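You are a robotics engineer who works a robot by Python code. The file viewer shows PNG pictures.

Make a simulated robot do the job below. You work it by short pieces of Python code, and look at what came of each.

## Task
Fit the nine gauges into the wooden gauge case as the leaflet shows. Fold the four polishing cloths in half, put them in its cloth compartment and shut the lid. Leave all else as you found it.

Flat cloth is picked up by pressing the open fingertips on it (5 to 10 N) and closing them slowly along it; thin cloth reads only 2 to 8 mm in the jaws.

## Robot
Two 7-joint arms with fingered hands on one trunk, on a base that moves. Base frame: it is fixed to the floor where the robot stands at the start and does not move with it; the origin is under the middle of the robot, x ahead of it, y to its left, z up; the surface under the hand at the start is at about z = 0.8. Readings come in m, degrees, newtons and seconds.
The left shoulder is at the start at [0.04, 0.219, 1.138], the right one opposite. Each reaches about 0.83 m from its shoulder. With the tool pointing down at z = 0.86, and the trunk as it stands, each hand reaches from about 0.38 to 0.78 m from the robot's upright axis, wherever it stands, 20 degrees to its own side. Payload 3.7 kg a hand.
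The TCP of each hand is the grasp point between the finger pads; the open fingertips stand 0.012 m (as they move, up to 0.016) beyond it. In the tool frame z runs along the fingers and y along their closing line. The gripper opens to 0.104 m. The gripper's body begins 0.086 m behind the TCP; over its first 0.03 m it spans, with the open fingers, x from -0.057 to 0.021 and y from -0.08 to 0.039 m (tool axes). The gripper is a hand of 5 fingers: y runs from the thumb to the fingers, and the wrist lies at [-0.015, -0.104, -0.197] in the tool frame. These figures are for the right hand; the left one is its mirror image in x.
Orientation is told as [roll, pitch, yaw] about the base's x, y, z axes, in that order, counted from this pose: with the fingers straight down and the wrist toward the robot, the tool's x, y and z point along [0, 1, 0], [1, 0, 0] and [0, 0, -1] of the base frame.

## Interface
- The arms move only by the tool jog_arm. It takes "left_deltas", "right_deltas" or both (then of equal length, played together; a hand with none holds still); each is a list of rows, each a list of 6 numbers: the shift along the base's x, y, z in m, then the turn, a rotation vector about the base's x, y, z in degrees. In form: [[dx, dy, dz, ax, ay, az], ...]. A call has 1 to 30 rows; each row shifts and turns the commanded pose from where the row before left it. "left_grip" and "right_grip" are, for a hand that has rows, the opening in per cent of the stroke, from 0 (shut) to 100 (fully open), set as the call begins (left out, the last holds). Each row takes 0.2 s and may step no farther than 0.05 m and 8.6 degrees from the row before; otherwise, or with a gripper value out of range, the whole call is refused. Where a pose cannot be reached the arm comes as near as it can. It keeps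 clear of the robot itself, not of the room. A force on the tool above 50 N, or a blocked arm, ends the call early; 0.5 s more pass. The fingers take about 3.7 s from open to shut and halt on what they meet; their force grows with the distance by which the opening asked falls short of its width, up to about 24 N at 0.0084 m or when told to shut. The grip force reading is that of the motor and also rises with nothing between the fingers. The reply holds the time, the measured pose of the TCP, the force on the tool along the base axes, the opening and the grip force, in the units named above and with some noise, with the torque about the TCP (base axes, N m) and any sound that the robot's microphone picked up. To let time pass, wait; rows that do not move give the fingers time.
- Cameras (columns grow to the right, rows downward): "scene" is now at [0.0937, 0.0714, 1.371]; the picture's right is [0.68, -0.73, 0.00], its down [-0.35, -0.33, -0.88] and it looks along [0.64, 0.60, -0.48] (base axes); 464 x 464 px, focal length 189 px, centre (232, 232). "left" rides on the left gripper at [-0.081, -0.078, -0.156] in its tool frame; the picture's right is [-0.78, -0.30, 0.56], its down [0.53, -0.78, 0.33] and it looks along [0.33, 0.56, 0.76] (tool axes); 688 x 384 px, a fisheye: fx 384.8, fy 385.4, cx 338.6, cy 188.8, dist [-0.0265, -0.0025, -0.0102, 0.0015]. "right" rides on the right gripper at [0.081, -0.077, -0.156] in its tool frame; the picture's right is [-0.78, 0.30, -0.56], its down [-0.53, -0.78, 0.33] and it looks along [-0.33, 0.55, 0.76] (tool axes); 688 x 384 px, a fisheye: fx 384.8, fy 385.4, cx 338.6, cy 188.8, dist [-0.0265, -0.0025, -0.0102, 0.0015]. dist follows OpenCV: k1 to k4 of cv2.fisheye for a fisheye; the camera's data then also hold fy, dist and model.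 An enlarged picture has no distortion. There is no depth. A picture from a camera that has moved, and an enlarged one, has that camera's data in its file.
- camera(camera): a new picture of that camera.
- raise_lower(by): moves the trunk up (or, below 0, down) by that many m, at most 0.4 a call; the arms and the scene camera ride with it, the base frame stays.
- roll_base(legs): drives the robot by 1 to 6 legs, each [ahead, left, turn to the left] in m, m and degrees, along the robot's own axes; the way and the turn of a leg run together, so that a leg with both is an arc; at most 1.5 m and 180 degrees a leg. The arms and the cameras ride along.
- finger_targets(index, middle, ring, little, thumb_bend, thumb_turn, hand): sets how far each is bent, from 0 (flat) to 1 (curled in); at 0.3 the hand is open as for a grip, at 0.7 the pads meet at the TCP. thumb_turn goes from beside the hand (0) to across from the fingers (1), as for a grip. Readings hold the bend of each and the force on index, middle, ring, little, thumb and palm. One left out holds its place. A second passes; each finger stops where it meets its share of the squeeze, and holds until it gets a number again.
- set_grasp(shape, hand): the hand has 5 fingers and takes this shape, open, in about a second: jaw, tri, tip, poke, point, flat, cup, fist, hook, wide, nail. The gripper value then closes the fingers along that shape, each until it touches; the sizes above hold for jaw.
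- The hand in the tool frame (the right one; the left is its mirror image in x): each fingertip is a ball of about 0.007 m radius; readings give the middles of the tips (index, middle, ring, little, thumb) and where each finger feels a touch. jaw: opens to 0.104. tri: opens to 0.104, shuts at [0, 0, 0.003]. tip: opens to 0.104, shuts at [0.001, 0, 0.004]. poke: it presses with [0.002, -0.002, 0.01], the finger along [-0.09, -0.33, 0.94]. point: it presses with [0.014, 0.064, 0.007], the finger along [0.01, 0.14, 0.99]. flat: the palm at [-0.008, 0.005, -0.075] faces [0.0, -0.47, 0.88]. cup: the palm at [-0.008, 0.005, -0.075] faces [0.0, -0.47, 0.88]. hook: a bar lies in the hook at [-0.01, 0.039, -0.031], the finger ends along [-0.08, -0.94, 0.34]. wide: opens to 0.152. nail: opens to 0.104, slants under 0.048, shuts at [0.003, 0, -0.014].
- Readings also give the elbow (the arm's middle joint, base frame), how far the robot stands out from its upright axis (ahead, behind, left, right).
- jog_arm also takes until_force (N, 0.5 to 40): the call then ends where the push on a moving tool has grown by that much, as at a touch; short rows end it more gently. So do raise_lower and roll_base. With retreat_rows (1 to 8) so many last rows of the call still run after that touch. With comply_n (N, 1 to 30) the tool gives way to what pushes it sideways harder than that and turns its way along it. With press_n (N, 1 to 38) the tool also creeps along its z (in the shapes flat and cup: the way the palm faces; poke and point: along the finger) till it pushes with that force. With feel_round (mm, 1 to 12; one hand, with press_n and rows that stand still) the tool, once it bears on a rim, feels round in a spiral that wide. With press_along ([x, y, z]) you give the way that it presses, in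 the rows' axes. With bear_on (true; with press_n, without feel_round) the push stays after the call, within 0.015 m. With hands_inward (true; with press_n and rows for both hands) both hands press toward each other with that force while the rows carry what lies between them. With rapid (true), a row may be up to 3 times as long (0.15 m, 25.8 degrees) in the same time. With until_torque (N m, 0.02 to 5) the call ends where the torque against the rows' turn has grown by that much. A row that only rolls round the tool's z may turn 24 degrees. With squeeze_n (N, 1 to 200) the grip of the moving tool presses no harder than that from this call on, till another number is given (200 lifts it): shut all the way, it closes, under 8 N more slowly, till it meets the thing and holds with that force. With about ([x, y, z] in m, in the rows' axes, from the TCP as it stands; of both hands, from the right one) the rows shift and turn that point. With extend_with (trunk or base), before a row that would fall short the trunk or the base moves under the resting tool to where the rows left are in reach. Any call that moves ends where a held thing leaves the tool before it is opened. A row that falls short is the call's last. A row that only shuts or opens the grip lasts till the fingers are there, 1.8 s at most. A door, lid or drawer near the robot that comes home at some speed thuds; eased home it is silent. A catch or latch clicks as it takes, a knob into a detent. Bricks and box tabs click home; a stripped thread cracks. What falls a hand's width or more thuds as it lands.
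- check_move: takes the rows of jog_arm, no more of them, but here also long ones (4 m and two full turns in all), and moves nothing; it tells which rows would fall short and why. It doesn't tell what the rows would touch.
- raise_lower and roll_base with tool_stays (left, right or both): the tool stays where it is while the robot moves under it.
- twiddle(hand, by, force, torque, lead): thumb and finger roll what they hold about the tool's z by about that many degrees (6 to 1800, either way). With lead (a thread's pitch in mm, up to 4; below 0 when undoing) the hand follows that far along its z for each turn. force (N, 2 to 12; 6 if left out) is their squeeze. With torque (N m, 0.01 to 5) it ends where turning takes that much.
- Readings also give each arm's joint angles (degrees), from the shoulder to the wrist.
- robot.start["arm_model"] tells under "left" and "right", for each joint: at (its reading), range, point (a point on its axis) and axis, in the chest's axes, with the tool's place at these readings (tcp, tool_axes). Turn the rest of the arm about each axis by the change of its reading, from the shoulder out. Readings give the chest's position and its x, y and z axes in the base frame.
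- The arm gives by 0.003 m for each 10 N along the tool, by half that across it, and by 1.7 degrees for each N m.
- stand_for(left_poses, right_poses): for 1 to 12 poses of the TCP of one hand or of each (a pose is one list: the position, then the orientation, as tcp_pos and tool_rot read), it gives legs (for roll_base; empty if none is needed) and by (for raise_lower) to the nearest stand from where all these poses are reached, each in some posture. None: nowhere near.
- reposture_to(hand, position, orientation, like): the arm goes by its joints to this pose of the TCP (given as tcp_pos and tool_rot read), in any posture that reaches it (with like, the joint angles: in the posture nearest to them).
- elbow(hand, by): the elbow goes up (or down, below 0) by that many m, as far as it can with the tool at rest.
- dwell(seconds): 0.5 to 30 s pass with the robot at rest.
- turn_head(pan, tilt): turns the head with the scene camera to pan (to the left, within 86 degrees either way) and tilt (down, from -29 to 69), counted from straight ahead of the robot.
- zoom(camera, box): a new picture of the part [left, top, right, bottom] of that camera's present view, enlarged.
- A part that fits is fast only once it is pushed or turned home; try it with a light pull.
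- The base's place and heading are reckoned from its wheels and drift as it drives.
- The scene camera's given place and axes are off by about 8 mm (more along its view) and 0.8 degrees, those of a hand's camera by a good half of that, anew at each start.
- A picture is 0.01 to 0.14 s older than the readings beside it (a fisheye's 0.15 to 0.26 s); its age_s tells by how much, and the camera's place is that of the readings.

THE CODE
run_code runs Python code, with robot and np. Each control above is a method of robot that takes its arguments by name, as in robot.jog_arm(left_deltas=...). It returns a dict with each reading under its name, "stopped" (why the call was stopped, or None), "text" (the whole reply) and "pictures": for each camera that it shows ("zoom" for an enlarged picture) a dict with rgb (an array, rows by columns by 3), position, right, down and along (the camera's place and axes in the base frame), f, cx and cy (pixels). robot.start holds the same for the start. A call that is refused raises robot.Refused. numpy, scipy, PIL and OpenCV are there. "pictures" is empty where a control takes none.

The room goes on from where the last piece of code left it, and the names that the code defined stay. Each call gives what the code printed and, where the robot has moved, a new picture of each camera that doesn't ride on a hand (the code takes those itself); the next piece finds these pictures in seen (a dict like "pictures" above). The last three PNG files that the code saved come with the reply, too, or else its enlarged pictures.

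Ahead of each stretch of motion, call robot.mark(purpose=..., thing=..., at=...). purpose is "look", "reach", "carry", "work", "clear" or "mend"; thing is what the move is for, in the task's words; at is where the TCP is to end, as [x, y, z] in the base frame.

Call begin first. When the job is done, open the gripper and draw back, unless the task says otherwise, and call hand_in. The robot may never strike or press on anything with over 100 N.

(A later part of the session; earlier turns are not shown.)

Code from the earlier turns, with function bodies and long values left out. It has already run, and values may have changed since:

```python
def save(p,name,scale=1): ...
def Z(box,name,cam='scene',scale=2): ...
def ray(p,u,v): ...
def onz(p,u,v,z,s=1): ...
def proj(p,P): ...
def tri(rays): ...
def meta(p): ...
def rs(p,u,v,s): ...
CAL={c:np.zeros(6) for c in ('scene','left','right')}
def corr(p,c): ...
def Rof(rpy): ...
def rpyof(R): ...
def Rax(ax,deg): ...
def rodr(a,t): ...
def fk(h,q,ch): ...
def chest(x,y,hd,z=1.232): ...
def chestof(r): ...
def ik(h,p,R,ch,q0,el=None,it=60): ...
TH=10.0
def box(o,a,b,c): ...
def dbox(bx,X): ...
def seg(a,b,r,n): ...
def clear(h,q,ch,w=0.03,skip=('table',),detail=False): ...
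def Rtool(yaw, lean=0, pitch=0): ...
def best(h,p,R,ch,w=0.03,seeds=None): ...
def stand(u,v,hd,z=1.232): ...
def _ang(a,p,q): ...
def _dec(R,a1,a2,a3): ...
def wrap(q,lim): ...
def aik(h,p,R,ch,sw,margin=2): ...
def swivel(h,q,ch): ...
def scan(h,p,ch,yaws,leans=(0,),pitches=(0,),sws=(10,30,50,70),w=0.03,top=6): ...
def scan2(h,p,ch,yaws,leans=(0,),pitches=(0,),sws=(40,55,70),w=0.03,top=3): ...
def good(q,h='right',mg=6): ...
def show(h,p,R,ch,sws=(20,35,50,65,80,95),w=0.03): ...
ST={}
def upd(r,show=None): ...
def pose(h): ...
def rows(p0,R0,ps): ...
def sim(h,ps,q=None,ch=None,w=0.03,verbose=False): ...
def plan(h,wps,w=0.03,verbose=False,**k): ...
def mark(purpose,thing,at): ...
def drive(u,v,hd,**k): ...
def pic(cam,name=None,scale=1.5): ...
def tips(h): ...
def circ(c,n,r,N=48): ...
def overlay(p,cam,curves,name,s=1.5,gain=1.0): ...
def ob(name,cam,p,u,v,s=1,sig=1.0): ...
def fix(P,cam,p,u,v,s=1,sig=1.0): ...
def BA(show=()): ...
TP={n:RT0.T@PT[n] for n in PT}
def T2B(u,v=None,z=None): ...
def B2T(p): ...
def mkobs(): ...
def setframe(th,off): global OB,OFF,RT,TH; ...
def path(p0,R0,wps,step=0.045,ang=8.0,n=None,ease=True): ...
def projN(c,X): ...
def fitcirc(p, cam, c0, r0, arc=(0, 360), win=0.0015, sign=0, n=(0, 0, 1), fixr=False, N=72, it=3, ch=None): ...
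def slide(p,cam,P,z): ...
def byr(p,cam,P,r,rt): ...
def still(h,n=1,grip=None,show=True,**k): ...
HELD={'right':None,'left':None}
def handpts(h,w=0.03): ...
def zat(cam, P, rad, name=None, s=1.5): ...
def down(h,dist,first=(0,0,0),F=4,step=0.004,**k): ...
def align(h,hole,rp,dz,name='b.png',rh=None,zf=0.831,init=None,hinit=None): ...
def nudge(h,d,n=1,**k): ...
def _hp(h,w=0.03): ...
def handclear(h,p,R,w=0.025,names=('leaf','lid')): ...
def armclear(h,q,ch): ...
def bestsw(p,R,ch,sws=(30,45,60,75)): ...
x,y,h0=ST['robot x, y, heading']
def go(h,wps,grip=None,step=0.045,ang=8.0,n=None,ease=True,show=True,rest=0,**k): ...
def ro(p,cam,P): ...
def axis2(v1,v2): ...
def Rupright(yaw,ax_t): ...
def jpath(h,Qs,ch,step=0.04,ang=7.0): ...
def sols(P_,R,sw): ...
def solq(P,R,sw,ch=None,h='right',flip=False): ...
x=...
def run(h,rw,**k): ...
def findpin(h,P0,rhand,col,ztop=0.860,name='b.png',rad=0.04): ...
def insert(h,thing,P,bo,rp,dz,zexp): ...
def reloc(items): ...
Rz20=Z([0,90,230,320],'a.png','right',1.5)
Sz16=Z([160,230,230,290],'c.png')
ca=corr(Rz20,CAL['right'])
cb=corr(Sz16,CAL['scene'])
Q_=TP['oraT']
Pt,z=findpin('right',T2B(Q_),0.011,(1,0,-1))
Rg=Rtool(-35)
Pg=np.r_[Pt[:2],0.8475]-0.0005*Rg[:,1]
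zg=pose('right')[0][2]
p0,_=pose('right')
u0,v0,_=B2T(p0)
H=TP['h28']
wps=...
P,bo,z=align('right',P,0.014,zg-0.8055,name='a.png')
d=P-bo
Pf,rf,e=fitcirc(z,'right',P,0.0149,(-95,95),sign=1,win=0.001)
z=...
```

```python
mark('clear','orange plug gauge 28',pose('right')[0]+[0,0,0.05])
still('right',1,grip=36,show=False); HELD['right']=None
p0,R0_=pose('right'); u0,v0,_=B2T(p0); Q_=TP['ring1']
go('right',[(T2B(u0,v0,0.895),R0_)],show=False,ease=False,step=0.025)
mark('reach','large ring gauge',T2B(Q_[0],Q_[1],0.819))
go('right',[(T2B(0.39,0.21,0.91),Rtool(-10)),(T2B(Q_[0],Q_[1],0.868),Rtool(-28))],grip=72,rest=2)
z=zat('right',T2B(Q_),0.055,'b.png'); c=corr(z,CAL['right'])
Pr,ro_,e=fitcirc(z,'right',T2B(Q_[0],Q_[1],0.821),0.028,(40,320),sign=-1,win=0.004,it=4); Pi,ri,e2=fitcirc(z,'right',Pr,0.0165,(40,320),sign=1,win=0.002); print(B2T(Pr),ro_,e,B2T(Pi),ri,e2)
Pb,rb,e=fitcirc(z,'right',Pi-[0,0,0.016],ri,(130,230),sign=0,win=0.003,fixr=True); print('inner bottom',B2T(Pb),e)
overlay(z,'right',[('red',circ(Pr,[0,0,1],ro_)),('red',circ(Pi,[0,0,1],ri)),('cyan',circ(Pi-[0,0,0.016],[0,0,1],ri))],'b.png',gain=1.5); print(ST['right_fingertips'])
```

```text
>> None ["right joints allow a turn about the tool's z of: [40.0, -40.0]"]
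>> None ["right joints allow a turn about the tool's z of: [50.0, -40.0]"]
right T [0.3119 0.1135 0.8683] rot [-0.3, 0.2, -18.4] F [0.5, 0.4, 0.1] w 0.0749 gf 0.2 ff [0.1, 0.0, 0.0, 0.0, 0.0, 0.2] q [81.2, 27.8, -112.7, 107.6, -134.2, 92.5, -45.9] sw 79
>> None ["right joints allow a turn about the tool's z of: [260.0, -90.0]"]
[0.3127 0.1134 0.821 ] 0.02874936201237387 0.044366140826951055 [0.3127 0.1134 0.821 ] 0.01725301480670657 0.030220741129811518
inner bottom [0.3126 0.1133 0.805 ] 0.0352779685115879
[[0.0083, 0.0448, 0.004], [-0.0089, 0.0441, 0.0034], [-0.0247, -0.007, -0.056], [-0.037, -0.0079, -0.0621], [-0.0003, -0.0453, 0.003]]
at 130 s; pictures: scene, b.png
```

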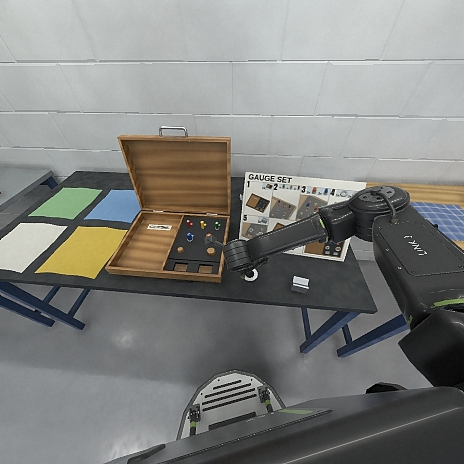

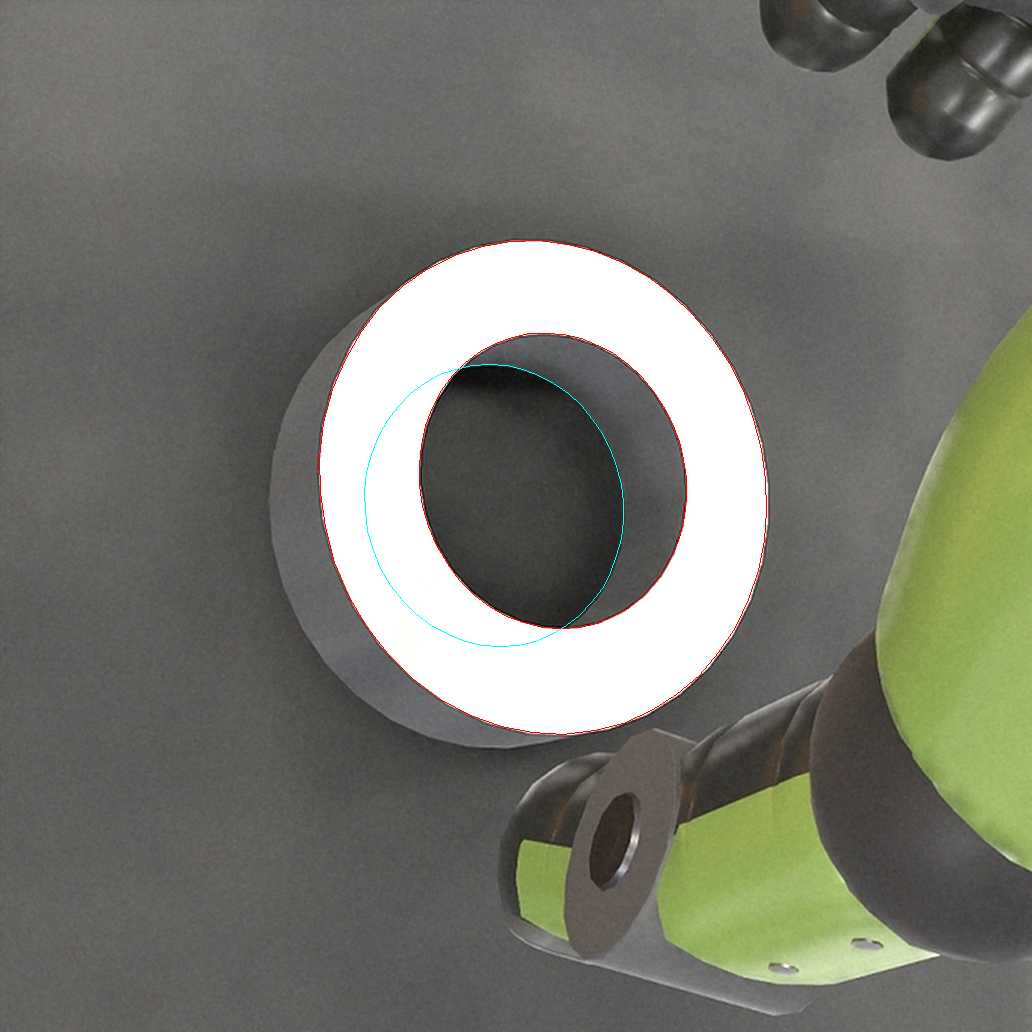

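```python
Rg=Rtool(-28); Pg=np.r_[Pr[:2],0.8175]
go('right',[(Pg+[0,0,0.006],Rg)],step=0.025,show=False,ease=False)
r=down('right',0.007,F=2.5,step=0.0035)
r=still('right',3,grip=0,squeeze_n=12); print(ST['right_fingertips'],ST['right_touch'])
zg=pose('right')[0][2]
z=zat('right',pose('right')[0],0.055,'b.png')
```

```text
>> None ["right joints allow a turn about the tool's z of: [290.0, -100.0]"]
right T [0.3134 0.1129 0.8178] rot [-0.2, -0.2, -19.0] F [-0.3, -0.1, 0.1] w 0.0749 gf 0.1 ff [0.0, 0.0, 0.0, 0.1, 0.1, 0.0] q [75.8, 25.4, -115.4, 101.3, -139.0, 88.5, -43.9] sw 78
>> None ["right joints allow a turn about the tool's z of: [290.0, -100.0]"]
right T [0.3133 0.1132 0.8178] rot [-0.1, -0.2, -18.9] F [-0.1, 0.2, 0.0] w 0.0502 gf 11.8 ff [5.2, 6.0, 0.0, 0.0, 11.1, 0.0] q [75.8, 25.4, -115.4, 101.3, -139.0, 88.4, -43.9] sw 78
>> None ["right joints allow a turn about the tool's z of: [290.0, -100.0]"]
[[0.008, 0.0317, 0.0042], [-0.0091, 0.033, 0.0044], [-0.0257, -0.0066, -0.0616], [-0.0358, -0.0079, -0.0666], [0.0004, -0.0333, 0.0026]] [[0.008, 0.0275, 0.0035], [-0.0084, 0.0285, 0.0048], None, None, [0.0004, -0.0279, 0.0028]]
at 134 s; pictures: scene, b.png
```

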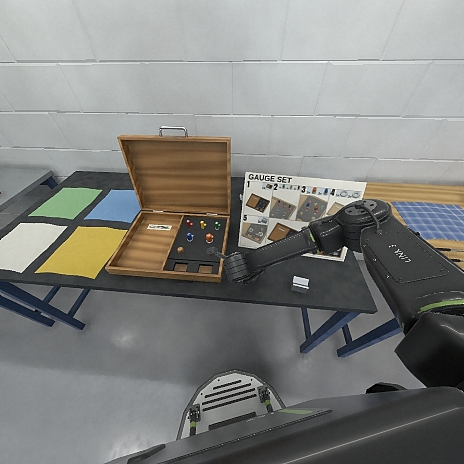

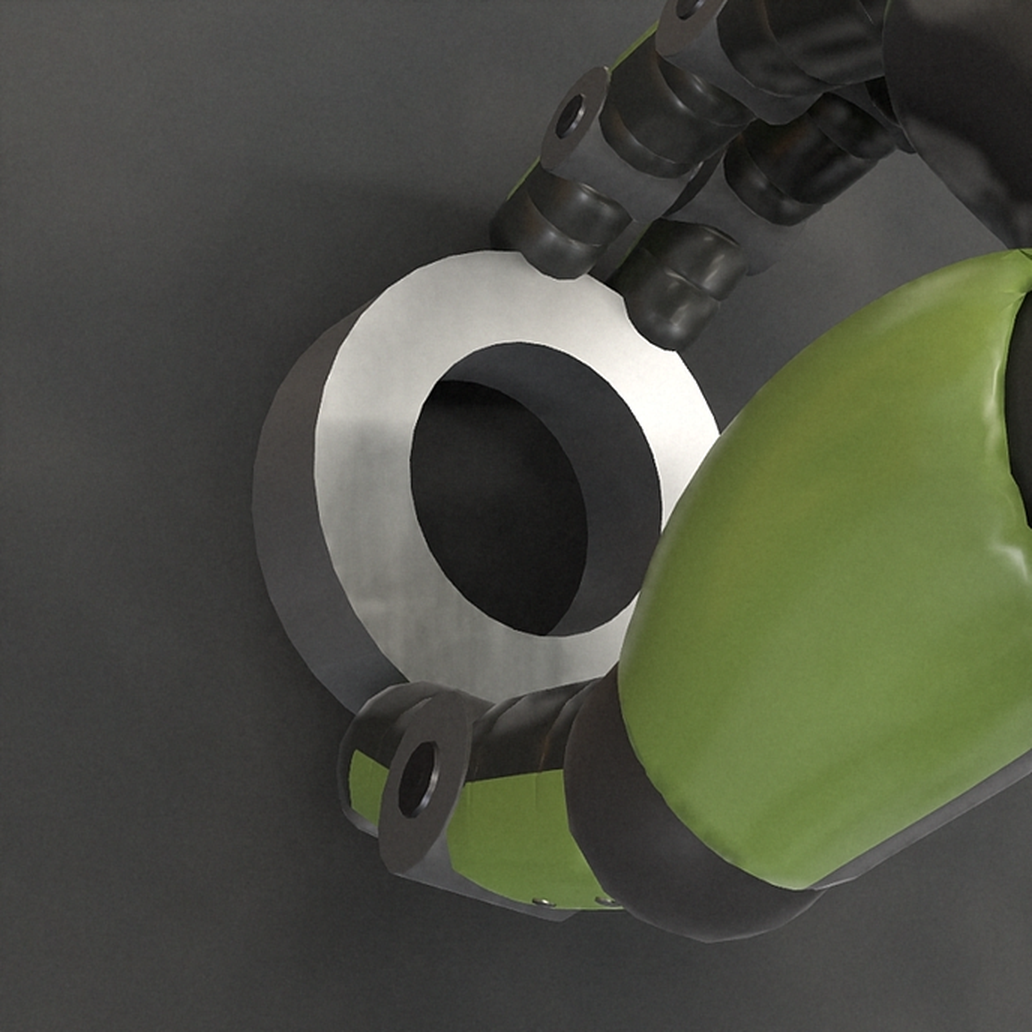

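```python
c2=corr(z,CAL['right'])
Pi2,ri2,e2=fitcirc(z,'right',onz(c2,536,488,0.821,1.5),0.0172,(-130,130),sign=1,win=0.002); print(B2T(Pi2),ri2,e2)
for zz in (0.821,0.819,0.817,0.815):
    k1=(c['position'][2]-zz)/(c['position'][2]-0.821); k2=(c2['position'][2]-zz)/(c2['position'][2]-0.821)
    print(zz,ri*k1,ri2*k2,B2T(c['position']+(Pi-c['position'])*k1),B2T(c2['position']+(Pi2-c2['position'])*k2))
overlay(z,'right',[('red',circ(Pi2,[0,0,1],ri2)),('red',circ(Pi2,[0,0,1],ri2*ro_/ri))]+[('cyan',circ(t,t-z['position'],0.007)) for t in tips('right')[[0,1,4]]],'b.png',gain=1.5)
s_=zat('scene',pose('right')[0],0.04,'a.png',2)
```

```text
[0.3127 0.1137 0.821 ] 0.01719035358536725 0.035001779286558905
0.821 0.01725301480670657 0.01719035358536725 [0.3127 0.1134 0.821 ] [0.3127 0.1137 0.821 ]
0.819 0.017419848870243802 0.017410812275614147 [0.3131 0.1124 0.819 ] [0.3132 0.1123 0.819 ]
0.817 0.017586682933781038 0.017631270965861038 [0.3135 0.1113 0.817 ] [0.3137 0.111  0.817 ]
0.815 0.017753516997318267 0.017851729656107936 [0.3139 0.1103 0.815 ] [0.3142 0.1096 0.815 ]
at 134 s; pictures: b.png, a.png
```

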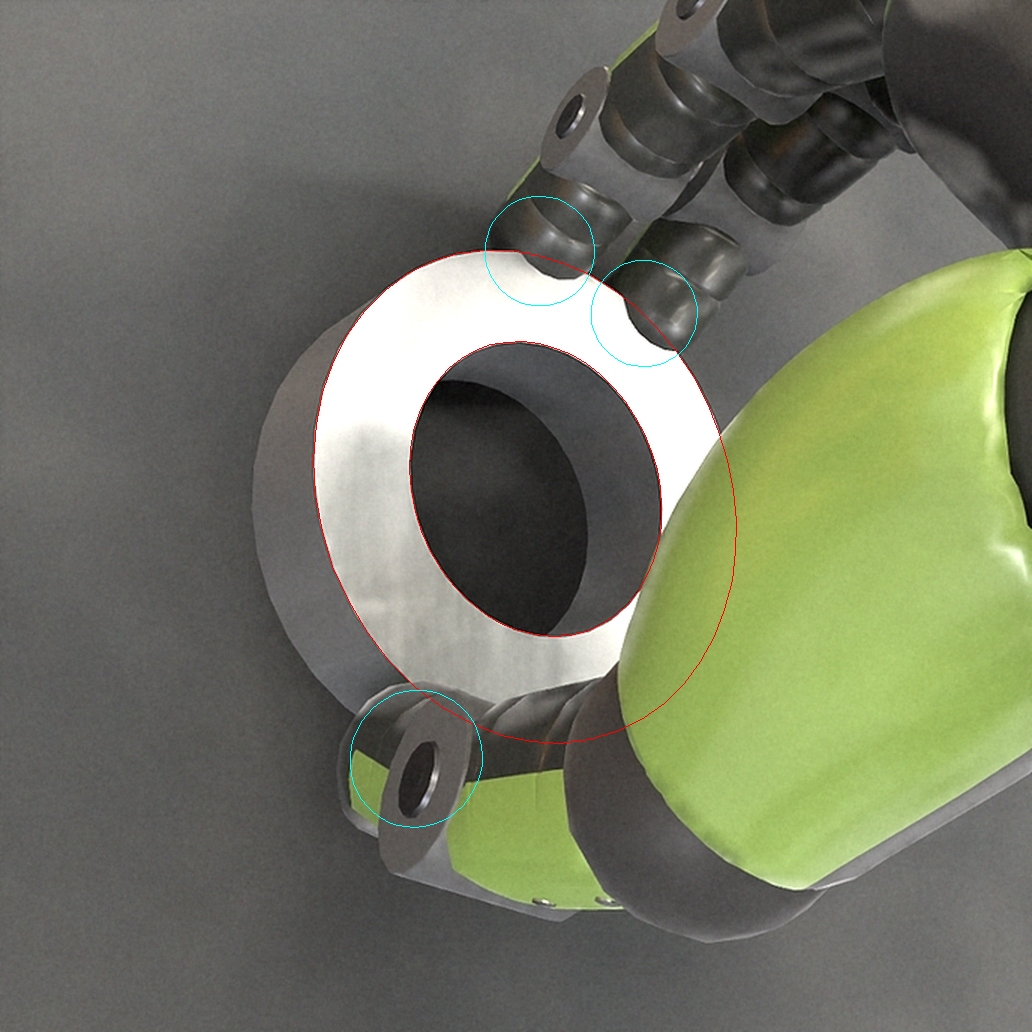

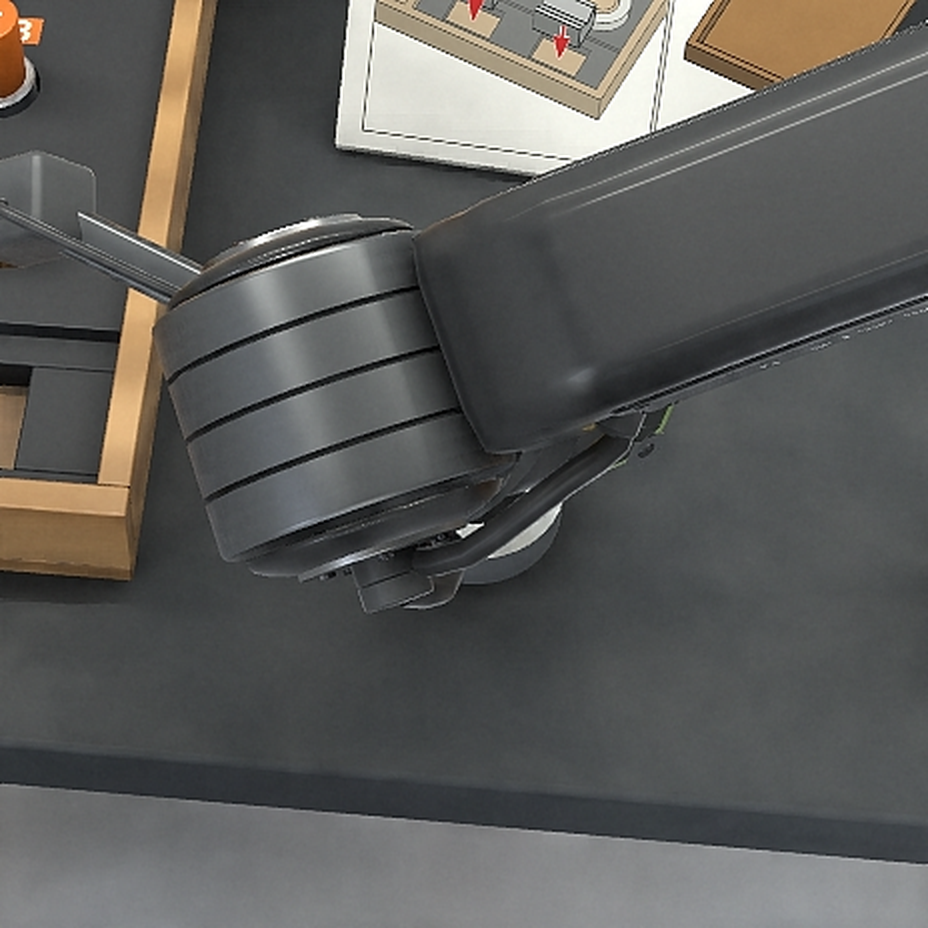

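```python
p0,R0_=pose('right'); u0,v0,_=B2T(p0); TP['postB']=np.array([0.3855,0.2675,0.849]); H=TP['postB']; ring_t=R0_.T@(slide(z,'right',Pi2,0.819)-p0); print(ring_t)
mark('carry','large ring gauge',T2B(H[0],H[1],0.845))
go('right',[(T2B(u0,v0+0.005,0.86),R0_),(T2B(0.35,0.19,0.895),R0_),(T2B(H[0],H[1],0.882),R0_)],step=0.035,rest=2)
z=zat('right',pose('right')[0]-[0,0,0.012],0.06,'b.png'); s_=zat('scene',pose('right')[0],0.04,'a.png',2)
```

```text
[-0.0008  0.0004 -0.0012]
right T [0.3856 0.2671 0.8823] rot [-0.2, -0.1, -18.9] F [-0.2, 0.0, -2.4] w 0.0498 gf 12.4 ff [5.1, 6.1, 0.0, 0.0, 11.0, 0.0] q [80.2, 0.7, -106.5, 65.1, -126.5, 86.8, -62.0] sw 81
>> None ["right joints allow a turn about the tool's z of: [40.0, -80.0]"]
at 136 s; pictures: scene, b.png, a.png
```

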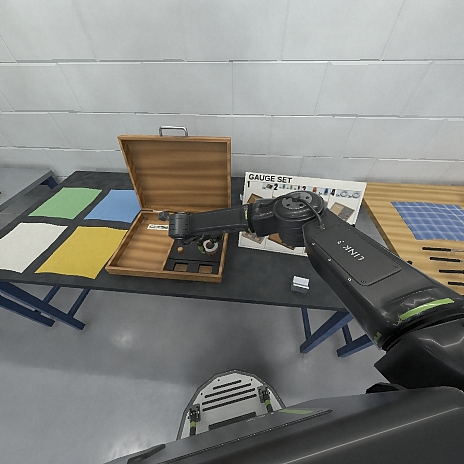

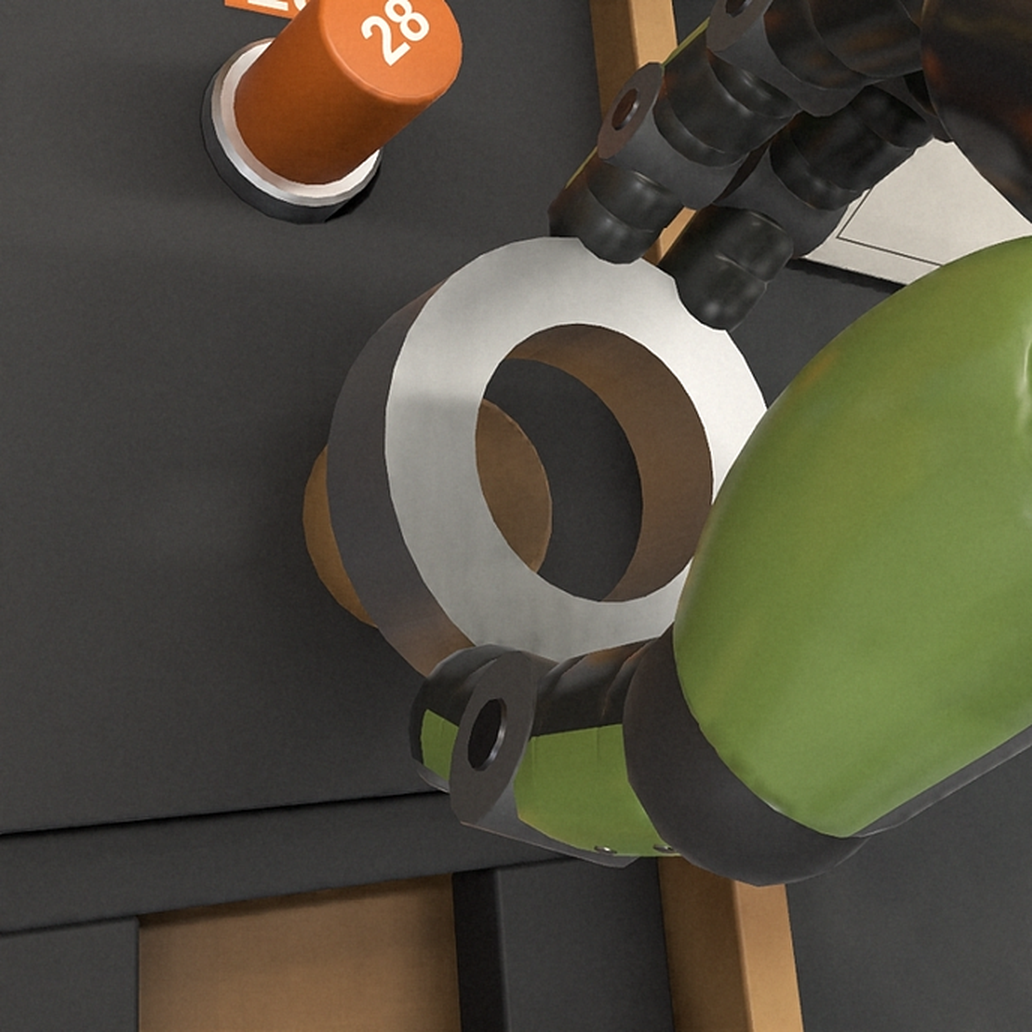

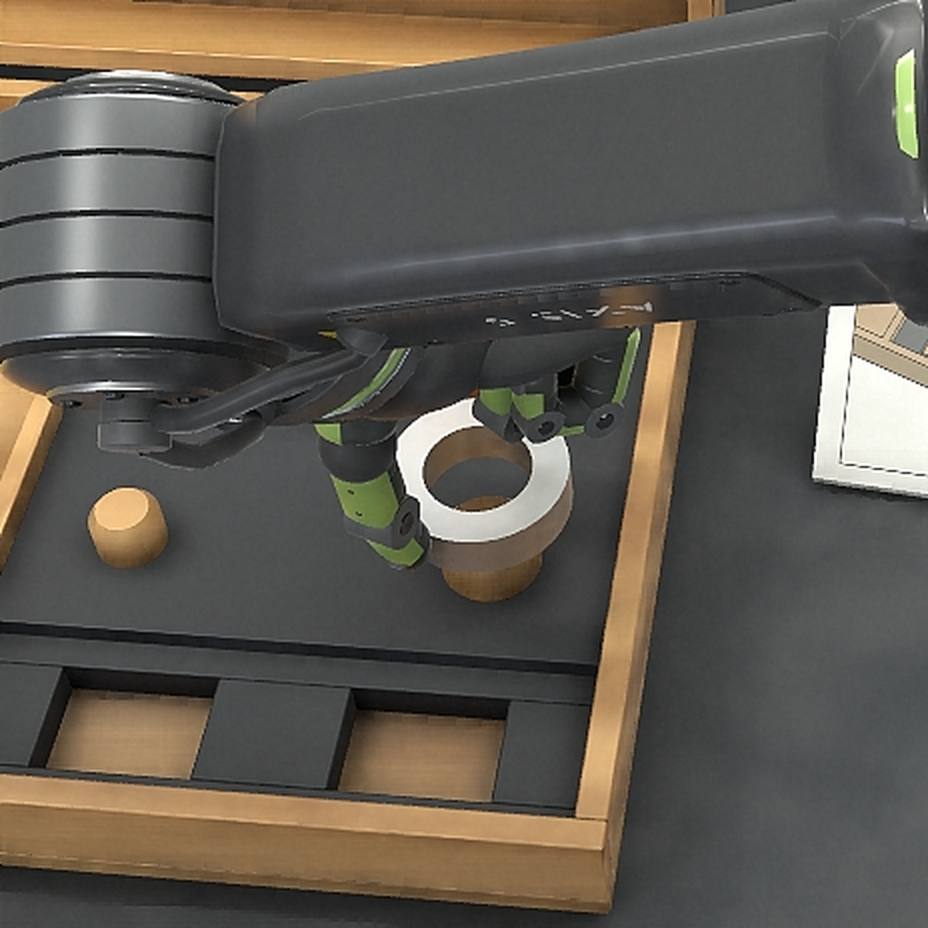

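```python
ca=corr(Rz20,CAL['right'])
pb,rb,e=fitcirc(Rz20,'right',T2B(0.3855,0.2675,0.831),0.016,(-75,75),ch=(-1,0,1),win=0.003,it=4); print('old base',B2T(pb),rb,e)
for zt_ in (0.847,0.849,0.851):
    pt,rt,e=fitcirc(Rz20,'right',onz(ca,755,370,zt_,1.5),0.0128,(-100,100),sign=-1,win=0.001); print('old top',B2T(pt),rt,e)
c=corr(z,CAL['right']); p,R=pose('right')
pb2,_,e=fitcirc(z,'right',T2B(0.3855,0.2675,0.831),rb,(-45,45),ch=(-1,0,1),win=0.003,it=4,fixr=True); print('base',B2T(pb2),e)
pt2,_,e=fitcirc(z,'right',T2B(0.3855,0.2675,0.849),0.0128,(130,225),ch=(-1,0,1),win=0.003,it=4,fixr=True); print('top',B2T(pt2),e)
Pi3,ri3,e=fitcirc(z,'right',p+R@ring_t,0.0174,(-130,130),sign=1,win=0.002); print('ring',B2T(Pi3),ri3,e)
overlay(z,'right',[('red',circ(Pi3,[0,0,1],ri3)),('cyan',circ(pb2,[0,0,1],rb)),('cyan',circ(pt2,[0,0,1],0.0128))],'b.png',gain=1.5)
cs=corr(s_,CAL['scene']); print('scene ring',B2T(onz(cs,477,469,Pi3[2],2)),'post base',B2T(fitcirc(s_,'scene',T2B(0.3855,0.2675,0.831),rb,(-75,75),ch=(-1,0,1),win=0.003,it=4,fixr=True)[0]))
```

```text
old base [0.3862 0.2661 0.831 ] 0.016563179915126135 0.08124423757443454
old top [0.3868 0.266  0.847 ] 0.013777883194068885 0.10358844564258161
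old top [0.3859 0.2661 0.849 ] 0.013688975212012127 0.09990176094345489
old top [0.385  0.2661 0.851 ] 0.013593731562116481 0.10276278957404394
base [0.388 0.266 0.831] 0.05316264755655893
top [0.3884 0.265  0.849 ] 0.21607373867383065
ring [0.385  0.2664 0.8835] 0.017357493633794057 0.03664247290588127
scene ring [0.3834 0.2647 0.8835] post base [0.3865 0.2655 0.831 ]
at 136 s; pictures: b.png
```

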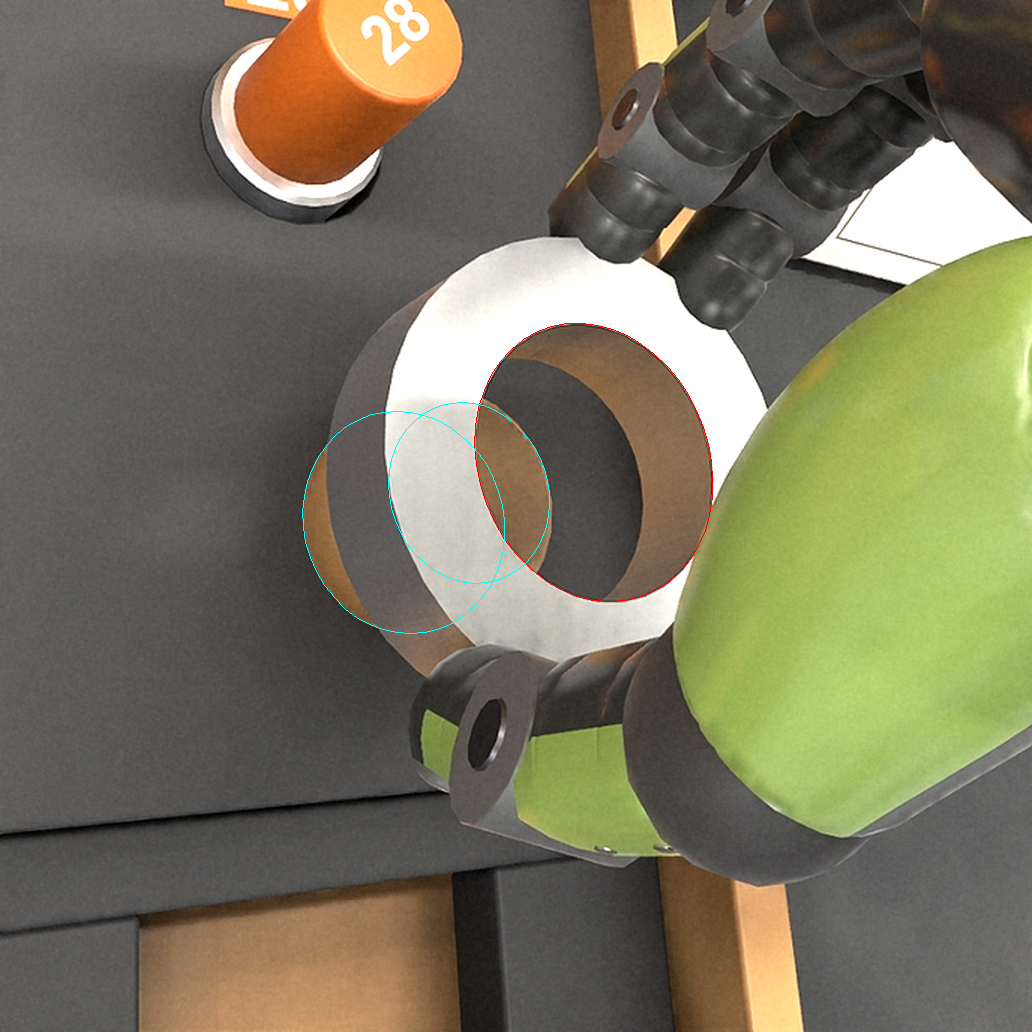

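```python
def ringalign(h,post,rb,ring_t,rin,name='b.png'):
    p,R=pose(h); z=zat(h,p-[0,0,0.012],0.06)
    pb,_,e=fitcirc(z,h,np.r_[post[:2],0.831],rb,(-40,40),ch=(-1,0,1),win=0.003,it=4,fixr=True)
    pt,_,e1=fitcirc(z,h,np.r_[post[:2],0.8485],rb-0.003,(120,240),ch=(-1,0,1),win=0.003,it=4,fixr=True)
    Pi,ri,e2=fitcirc(z,h,p+R@ring_t,rin,(-130,130),sign=1,win=0.002)
    print('base',B2T(pb),round(e,2),'top',B2T(pt),round(e1,2),'ring',B2T(Pi),round(ri,4),round(e2,2))
    overlay(z,h,[('red',circ(Pi,[0,0,1],ri)),('cyan',circ(pb,[0,0,1],rb)),('cyan',circ(pt,[0,0,1],rb-0.003))],name,gain=1.5); return pb,pt,Pi
d=pb2-Pi3
upd(robot.jog_arm(right_deltas=[[float(d[0]),float(d[1]),-0.009,0,0,0],[0,0,-0.006,0,0,0],[0.]*6,[0.]*6]),'r')
pb3,pt3,Pi4=ringalign('right',pb2,0.0166,ring_t,0.0174)
```

```text
right T [0.3892 0.2672 0.8666] rot [-0.1, -0.2, -18.9] F [0.0, -0.1, -2.2] w 0.0498 gf 12.0 ff [5.1, 6.0, 0.0, 0.1, 11.0, 0.1] q [78.7, -0.1, -107.4, 62.5, -127.3, 84.9, -62.3] sw 81
>> None ["right joints allow a turn about the tool's z of: [30.0, -80.0]"]
base [0.3884 0.2664 0.831 ] 0.24 top [0.3879 0.2671 0.8485] 0.13 ring [0.3887 0.2662 0.8678] 0.0174 0.03
at 137 s; pictures: scene, b.png
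```

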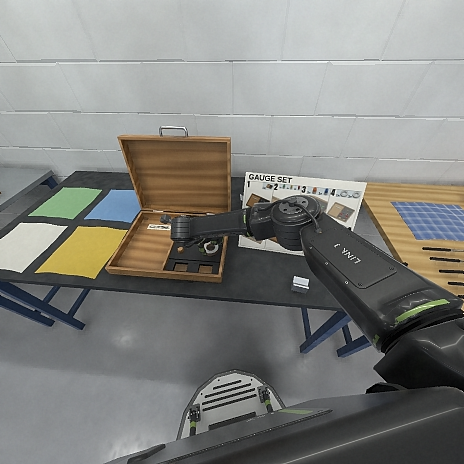

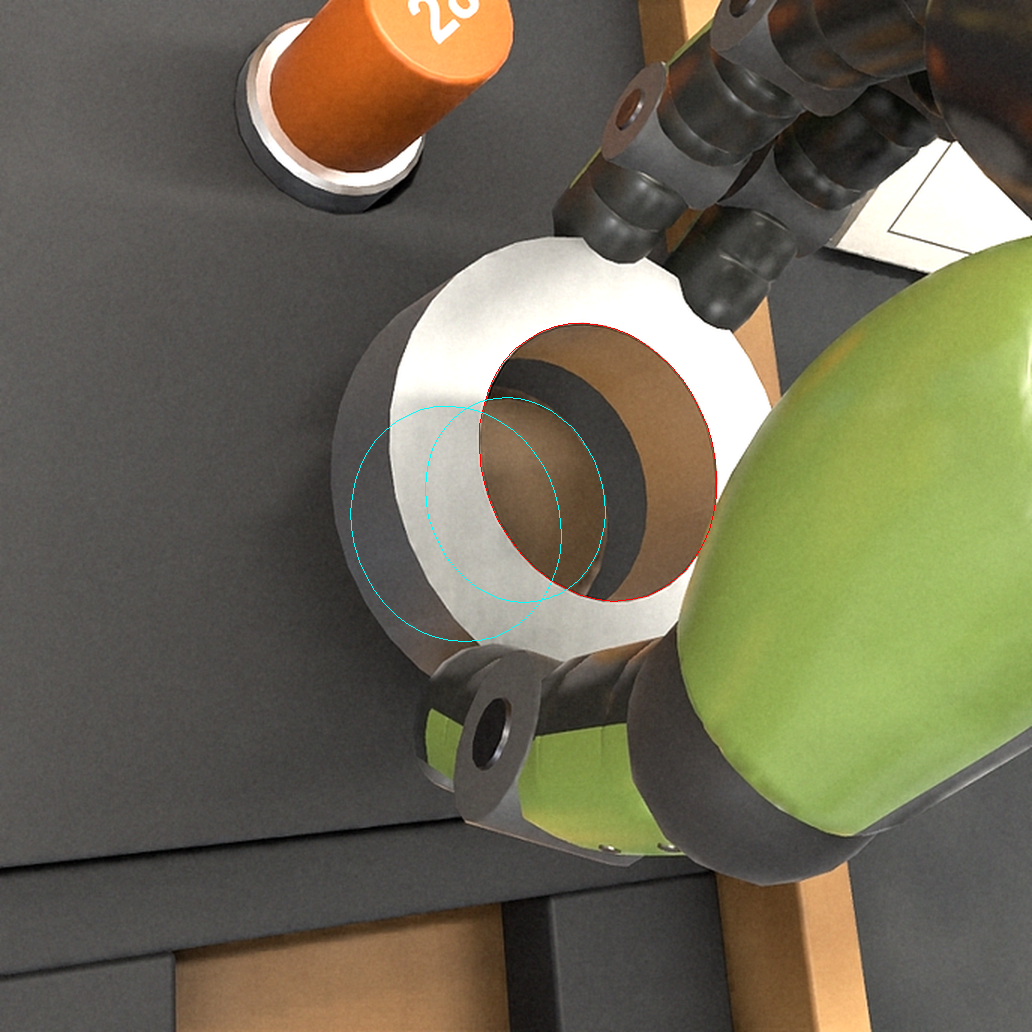

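```python
mark('work','large ring gauge',np.r_[pb3[:2],0.845])
d=pt3-Pi4; r=down('right',0.029,[d[0]*0.7,d[1]*0.7,0],F=4); print('expected',0.831+0.0148)
z=zat('right',pose('right')[0],0.06,'b.png'); s_=zat('scene',pose('right')[0],0.04,'a.png',2)
```

```text
right T [0.3884 0.2687 0.8467] rot [-0.1, -0.1, -18.9] F [-0.3, -0.2, -1.7] w 0.0495 gf 12.2 ff [5.7, 6.4, 0.0, 0.0, 11.1, 0.1] q [76.6, -1.4, -108.4, 59.7, -128.2, 83.0, -62.0] sw 81
>> stopped in row 8 (right hand): the force on the tool changed by as much as was asked; the commanded pose now lies on the row's line, as far along as the tool got ["right joints allow a turn about the tool's z of: [30.0, -80.0]", "stopped in row 8 (right hand): the force on the tool changed by as much as was asked; the commanded pose now lies on the row's line, as far along as the tool got"]
expected 0.8458
at 139 s; pictures: scene, b.png, a.png
```

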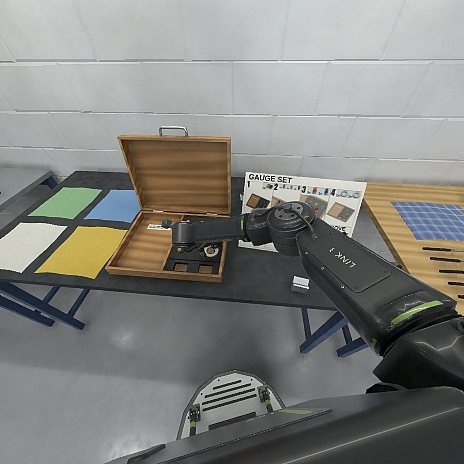

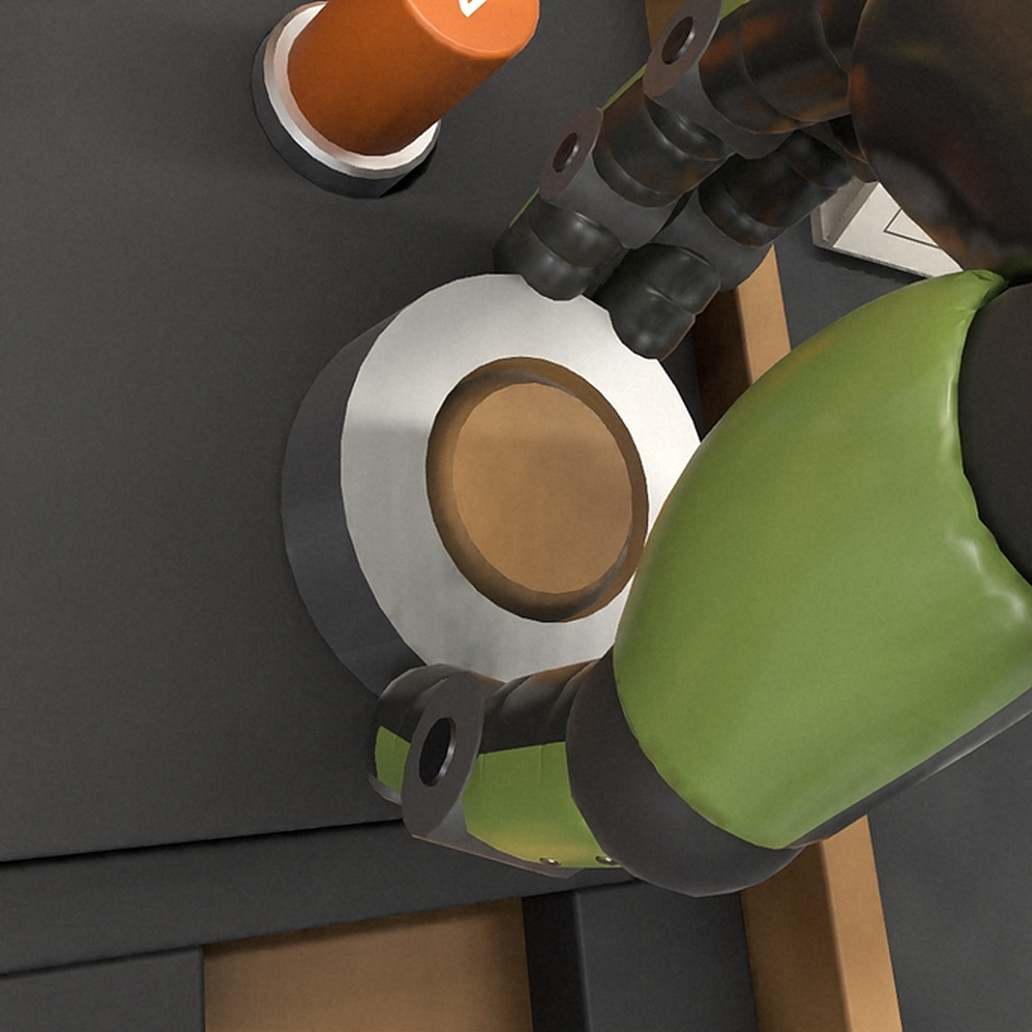

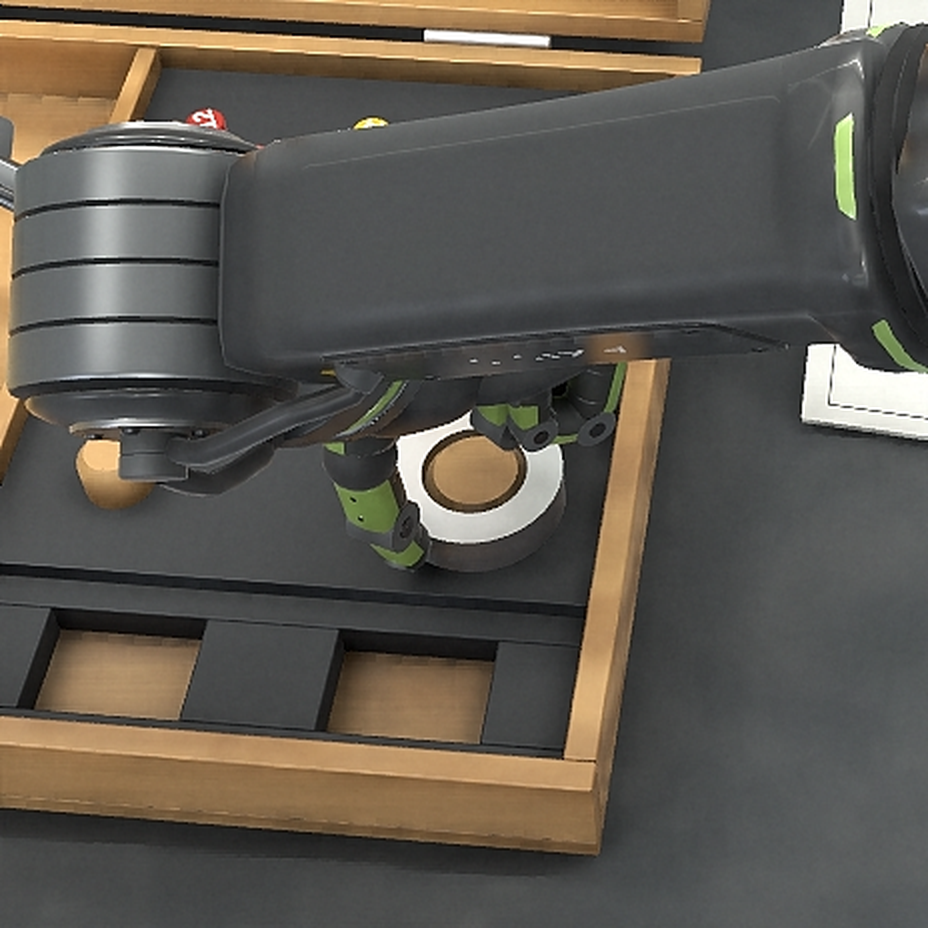

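```python
mark('clear','large ring gauge',pose('right')[0]+[0,0,0.1])
still('right',1,grip=61,show=False)
p0,R0_=pose('right'); u0,v0,_=B2T(p0)
go('right',[(T2B(u0,v0,0.89),R0_),(T2B(0.36,0.17,1.05),Rtool(-50)),(T2B(0.37,0.05,1.17),Rtool(-70))],grip=62) if False else go('right',[(T2B(u0,v0,0.90),R0_)],step=0.03)
TP['ring2']=np.array([0.699,0.034,0.82]); TP['V2']=np.array([0.745,0.155,0.84]); TP['postS']=np.array([0.3845,0.3862,0.849])
for st in [(0.07,0.02,52),(0.085,0.03,55),(0.085,0.08,60),(0.085,0.05,50)]:
    ch=stand(*st); print(st)
    p=T2B(0.699,0.034,0.817)
    for y in (-90,-105,-120,-135,-220,-240,-255,-270):
        print('  ring2',y,bestsw(p,Rtool(y),ch,(45,55,65)),handclear('right',p,Rtool(y),0.06),[q.round().astype(int).tolist() for q in aik('right',p,Rtool(y),ch,55)][:1])
    p=T2B(0.745,0.155,0.836); print('  V2',bestsw(p,Rtool(98),ch,(45,55,65)),handclear('right',p,Rtool(98),0.05))
    for n,P_,ys in (('postS',(0.3845,0.3862,0.845),(25,-155)),('pkL',(0.318,0.373,0.845),(180,0)),('pkR',(0.318,0.278,0.845),(180,0))):
        print('  ',n,[(y,[q.round().astype(int).tolist() for q in aik('right',T2B(P_),Rtool(y),ch,65)][:1]) for y in ys])
```

```text
>> None ["right joints allow a turn about the tool's z of: [30.0, -80.0]"]
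right T [0.3877 0.2681 0.8995] rot [-0.1, -0.2, -18.9] F [0.0, -0.1, 0.0] w 0.064 gf 0.1 ff [0.0, 0.0, 0.0, 0.0, 0.1, 0.1] q [82.2, 1.1, -106.1, 66.3, -125.1, 87.8, -62.5] sw 80
>> None ["right joints allow a turn about the tool's z of: [40.0, -90.0]"]
(0.07, 0.02, 52)
  ring2 -90 [0.021, 0.019, 0.015] [0.066, 0.041] [[85, 51, -128, 71, -90, 85, -16]]
  ring2 -105 [0.032, 0.03, 0.023] [0.09, 0.05] [[83, 49, -126, 63, -82, 88, -11]]
  ring2 -120 [0.04, 0.035, 0.028] [0.115, 0.07] [[80, 48, -123, 54, -73, 90, -5]]
  ring2 -135 [0.042, 0.037, 0.028] [0.121, 0.096] [[78, 47, -121, 46, -66, 93, 1]]
  ring2 -220 [0.06, 0.051, 0.038] [0.131, 0.132] [[73, 64, -115, 51, -31, 71, 56]]
  ring2 -240 [0.062, 0.053, 0.04] [0.095, 0.133] [[75, 71, -117, 63, -27, 56, 70]]
  ring2 -255 [0.058, 0.049, 0.035] [0.069, 0.134] [[77, 76, -119, 71, -26, 43, 81]]
  ring2 -270 [None, 0.04, 0.028] [0.046, 0.134] [[80, 80, -123, 79, -29, 29, 95]]
  V2 [0.068, 0.061, 0.05] [0.077, 0.072]
   postS [(25, [[88, 4, -124, 91, -127, 76, -50]]), (-155, [[78, -3, -119, 32, -39, 86, 52]])]
   pkL [(180, [[84, 9, -121, 66, -37, 54, 84]]), (0, [[87, -10, -124, 82, -109, 88, -29]])]
   pkR [(180, [[88, 23, -124, 93, -48, 43, 92]]), (0, [[89, -3, -127, 106, -112, 91, -12]])]
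(0.085, 0.03, 55)
  ring2 -90 [0.029, 0.028, 0.024] [0.066, 0.041] [[87, 58, -130, 80, -92, 84, -12]]
  ring2 -105 [0.044, 0.041, 0.036] [0.09, 0.05] [[85, 57, -128, 72, -83, 86, -6]]
  ring2 -120 [0.055, 0.051, 0.043] [0.115, 0.07] [[82, 56, -125, 65, -75, 88, 0]]
  ring2 -135 [0.062, 0.056, 0.047] [0.121, 0.096] [[80, 56, -122, 58, -67, 89, 6]]
  ring2 -220 [0.076, 0.065, 0.049] [0.131, 0.132] [[72, 73, -114, 61, -33, 67, 57]]
  ring2 -240 [0.073, 0.062, 0.048] [0.095, 0.133] [[72, 79, -114, 70, -29, 53, 70]]
  ring2 -255 [None, 0.056, 0.041] [0.069, 0.134] [[71, 84, -113, 77, -29, 40, 81]]
  ring2 -270 [0.054, 0.045, 0.032] [0.046, 0.134] [[70, 88, -113, 85, -31, 28, 95]]
  V2 [0.083, 0.075, 0.064] [0.077, 0.072]
   postS [(25, [[88, 7, -125, 96, -128, 79, -45]]), (-155, [[81, 6, -119, 48, -40, 78, 58]])]
   pkL [(180, [[86, 13, -122, 75, -40, 49, 88]]), (0, [[87, -8, -124, 87, -108, 90, -23]])]
   pkR [(180, [[88, 27, -125, 99, -52, 39, 97]]), (0, [[89, -3, -128, 109, -110, 92, -6]])]
(0.085, 0.08, 60)
  ring2 -90 [None, 0.029, 0.024] [0.066, 0.041] [[89, 74, -133, 89, -99, 82, -11]]
  ring2 -105 [None, 0.044, 0.037] [0.09, 0.05] [[86, 73, -129, 82, -89, 84, -6]]
  ring2 -120 [0.061, 0.055, 0.046] [0.115, 0.07] [[82, 72, -125, 75, -80, 86, 0]]
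  ring2 -135 [0.069, 0.062, 0.051] [0.121, 0.096] [[78, 72, -120, 69, -72, 87, 6]]
  ring2 -220 [0.074, 0.061, 0.047] [0.131, 0.132] [[27, 85, -69, 64, -36, 69, 53]]
  ring2 -240 [0.068, 0.055, 0.04] [0.095, 0.133] [[-52, 85, 10, 72, -32, 56, 66]]
  ring2 -255 [0.059, 0.047, 0.031] [0.069, 0.134] [[102, 99, -145, 78, -30, 45, 76]]
  ring2 -270 [0.046, 0.036, 0.02] [0.046, 0.134] [[93, 102, -137, 85, -31, 33, 88]]
  V2 [None, 0.075, 0.062] [0.077, 0.072]
   postS [(25, [[89, 16, -128, 112, -132, 84, -35]]), (-155, [[85, 24, -121, 74, -44, 67, 66]])]
   pkL [(180, [[88, 28, -124, 94, -48, 41, 96]]), (0, [[89, 0, -127, 103, -109, 91, -10]])]
   pkR [(180, [[89, 40, -129, 114, -64, 34, 106]]), (0, [[89, 2, -132, 122, -111, 93, 7]])]
(0.085, 0.05, 50)
  ring2 -90 [0.026, 0.024, 0.02] [0.066, 0.041] [[87, 53, -130, 78, -92, 84, -13]]
  ring2 -105 [0.04, 0.037, 0.031] [0.09, 0.05] [[85, 52, -128, 70, -83, 86, -8]]
  ring2 -120 [0.05, 0.045, 0.037] [0.115, 0.07] [[82, 51, -125, 62, -75, 89, -2]]
  ring2 -135 [0.055, 0.049, 0.04] [0.121, 0.096] [[80, 51, -123, 55, -67, 90, 4]]
  ring2 -220 [0.069, 0.059, 0.044] [0.131, 0.132] [[75, 67, -117, 57, -32, 69, 56]]
  ring2 -240 [0.067, 0.057, 0.043] [0.095, 0.133] [[76, 74, -118, 67, -29, 55, 69]]
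  ring2 -255 [None, 0.051, 0.037] [0.069, 0.134] [[78, 78, -120, 75, -28, 42, 80]]
  ring2 -270 [None, 0.041, 0.028] [0.046, 0.134] [[81, 82, -124, 82, -30, 29, 94]]
  V2 [0.077, 0.069, 0.058] [0.077, 0.072]
   postS [(25, [[88, 3, -125, 97, -128, 79, -46]]), (-155, [[81, 2, -120, 48, -40, 79, 58]])]
   pkL [(180, [[86, 10, -122, 75, -40, 50, 87]]), (0, [[87, -12, -125, 88, -109, 89, -23]])]
   pkR [(180, [[88, 23, -125, 99, -51, 40, 96]]), (0, [[89, -6, -128, 110, -111, 92, -7]])]
at 141 s; pictures: scene
```

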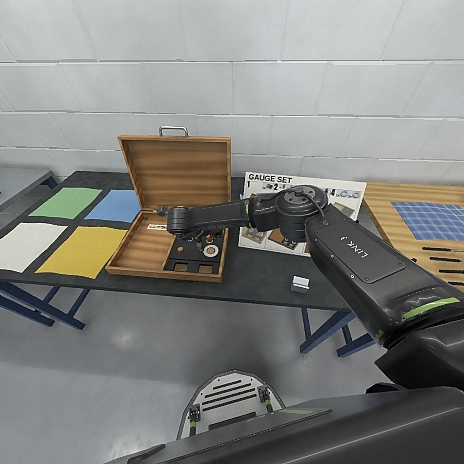

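```python
C2=(0.08,0.05,51); chC=stand(*C2); ch=chestof(ST); qa=np.array(ST['right_joint angles'])
for P_ in [(0.72,0.02,1.15),(0.74,0.0,1.14)]:
  for sw in (70,80,90): print(P_,sw,[q.round().astype(int).tolist() for q in aik('right',T2B(P_),Rtool(-240,0,0),chC,sw)])
qh=solq(T2B(0.73,0.02,1.145),Rtool(-240),82,chC); print(qh)
qm=solq(T2B(0.36,0.10,1.05),Rtool(-130,0,15),70); print(qm)
ps,Q=jpath('right',[qa,qm,qh],ch,ang=8.2); q=sim('right',ps,w=0.064,verbose=True)
p0,R0_=pose('right'); rw=rows(p0,R0_,ps); print(robot.check_move(right_deltas=rows(p0,R0_,ps[1::2]+([ps[-1]] if len(ps)%2 else [])))['text'])
x,y,h0=ST['robot x, y, heading']; s0=np.r_[B2T([x,y,0])[:2],h0-TH]
print([round(clear('right',qh,stand(*(s0+(np.array(C2)-s0)*t)),0.064)[0],3) for t in np.linspace(0,1,11)])
```

```text
(0.72, 0.02, 1.15) 70 [[-11, 112, 2, 71, -29, 87, 92], [-11, 112, 2, 71, 151, -87, -88]]
(0.72, 0.02, 1.15) 80 [[-13, 107, 12, 71, -38, 90, 97], [-13, 107, 12, 71, 142, -90, -83]]
(0.72, 0.02, 1.15) 90 [[-21, 101, 28, 71, -45, 94, 102], [-21, 101, 28, 71, 135, -94, -78]]
(0.74, 0.0, 1.14) 70 [[-16, 111, 5, 64, -30, 90, 88], [-16, 111, 5, 64, 150, -90, -92]]
(0.74, 0.0, 1.14) 80 [[-19, 106, 17, 64, -38, 93, 93], [-19, 106, 17, 64, 142, -93, -87]]
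(0.74, 0.0, 1.14) 90 [[-28, 101, 34, 64, -46, 97, 97], [-28, 101, 34, 64, 134, -97, -83]]
None
[ 106.8365   25.6322 -111.3723   79.1738  -66.3732  100.8434   15.7333]
Traceback (most recent call last):
  File "code93", line 7, in <module>
    ps,Q=jpath('right',[qa,qm,qh],ch,ang=8.2); q=sim('right',ps,w=0.064,verbose=True)
         ~~~~~^^^^^^^^^^^^^^^^^^^^^^^^^^^^^^^
  File "code64", line 6, in jpath
    Qs=np.array(Qs); s=np.r_[0,np.cumsum(np.abs(np.diff(Qs,axis=0)).max(1))]; f=PchipInterpolator(s,Qs); ss=np.linspace(0,s[-1],300)
ValueError: setting an array element with a sequence. The requested array has an inhomogeneous shape after 1 dimensions. The detected shape was (3,) + inhomogeneous part.
at 141 s; pictures: none, as the robot has not moved
```

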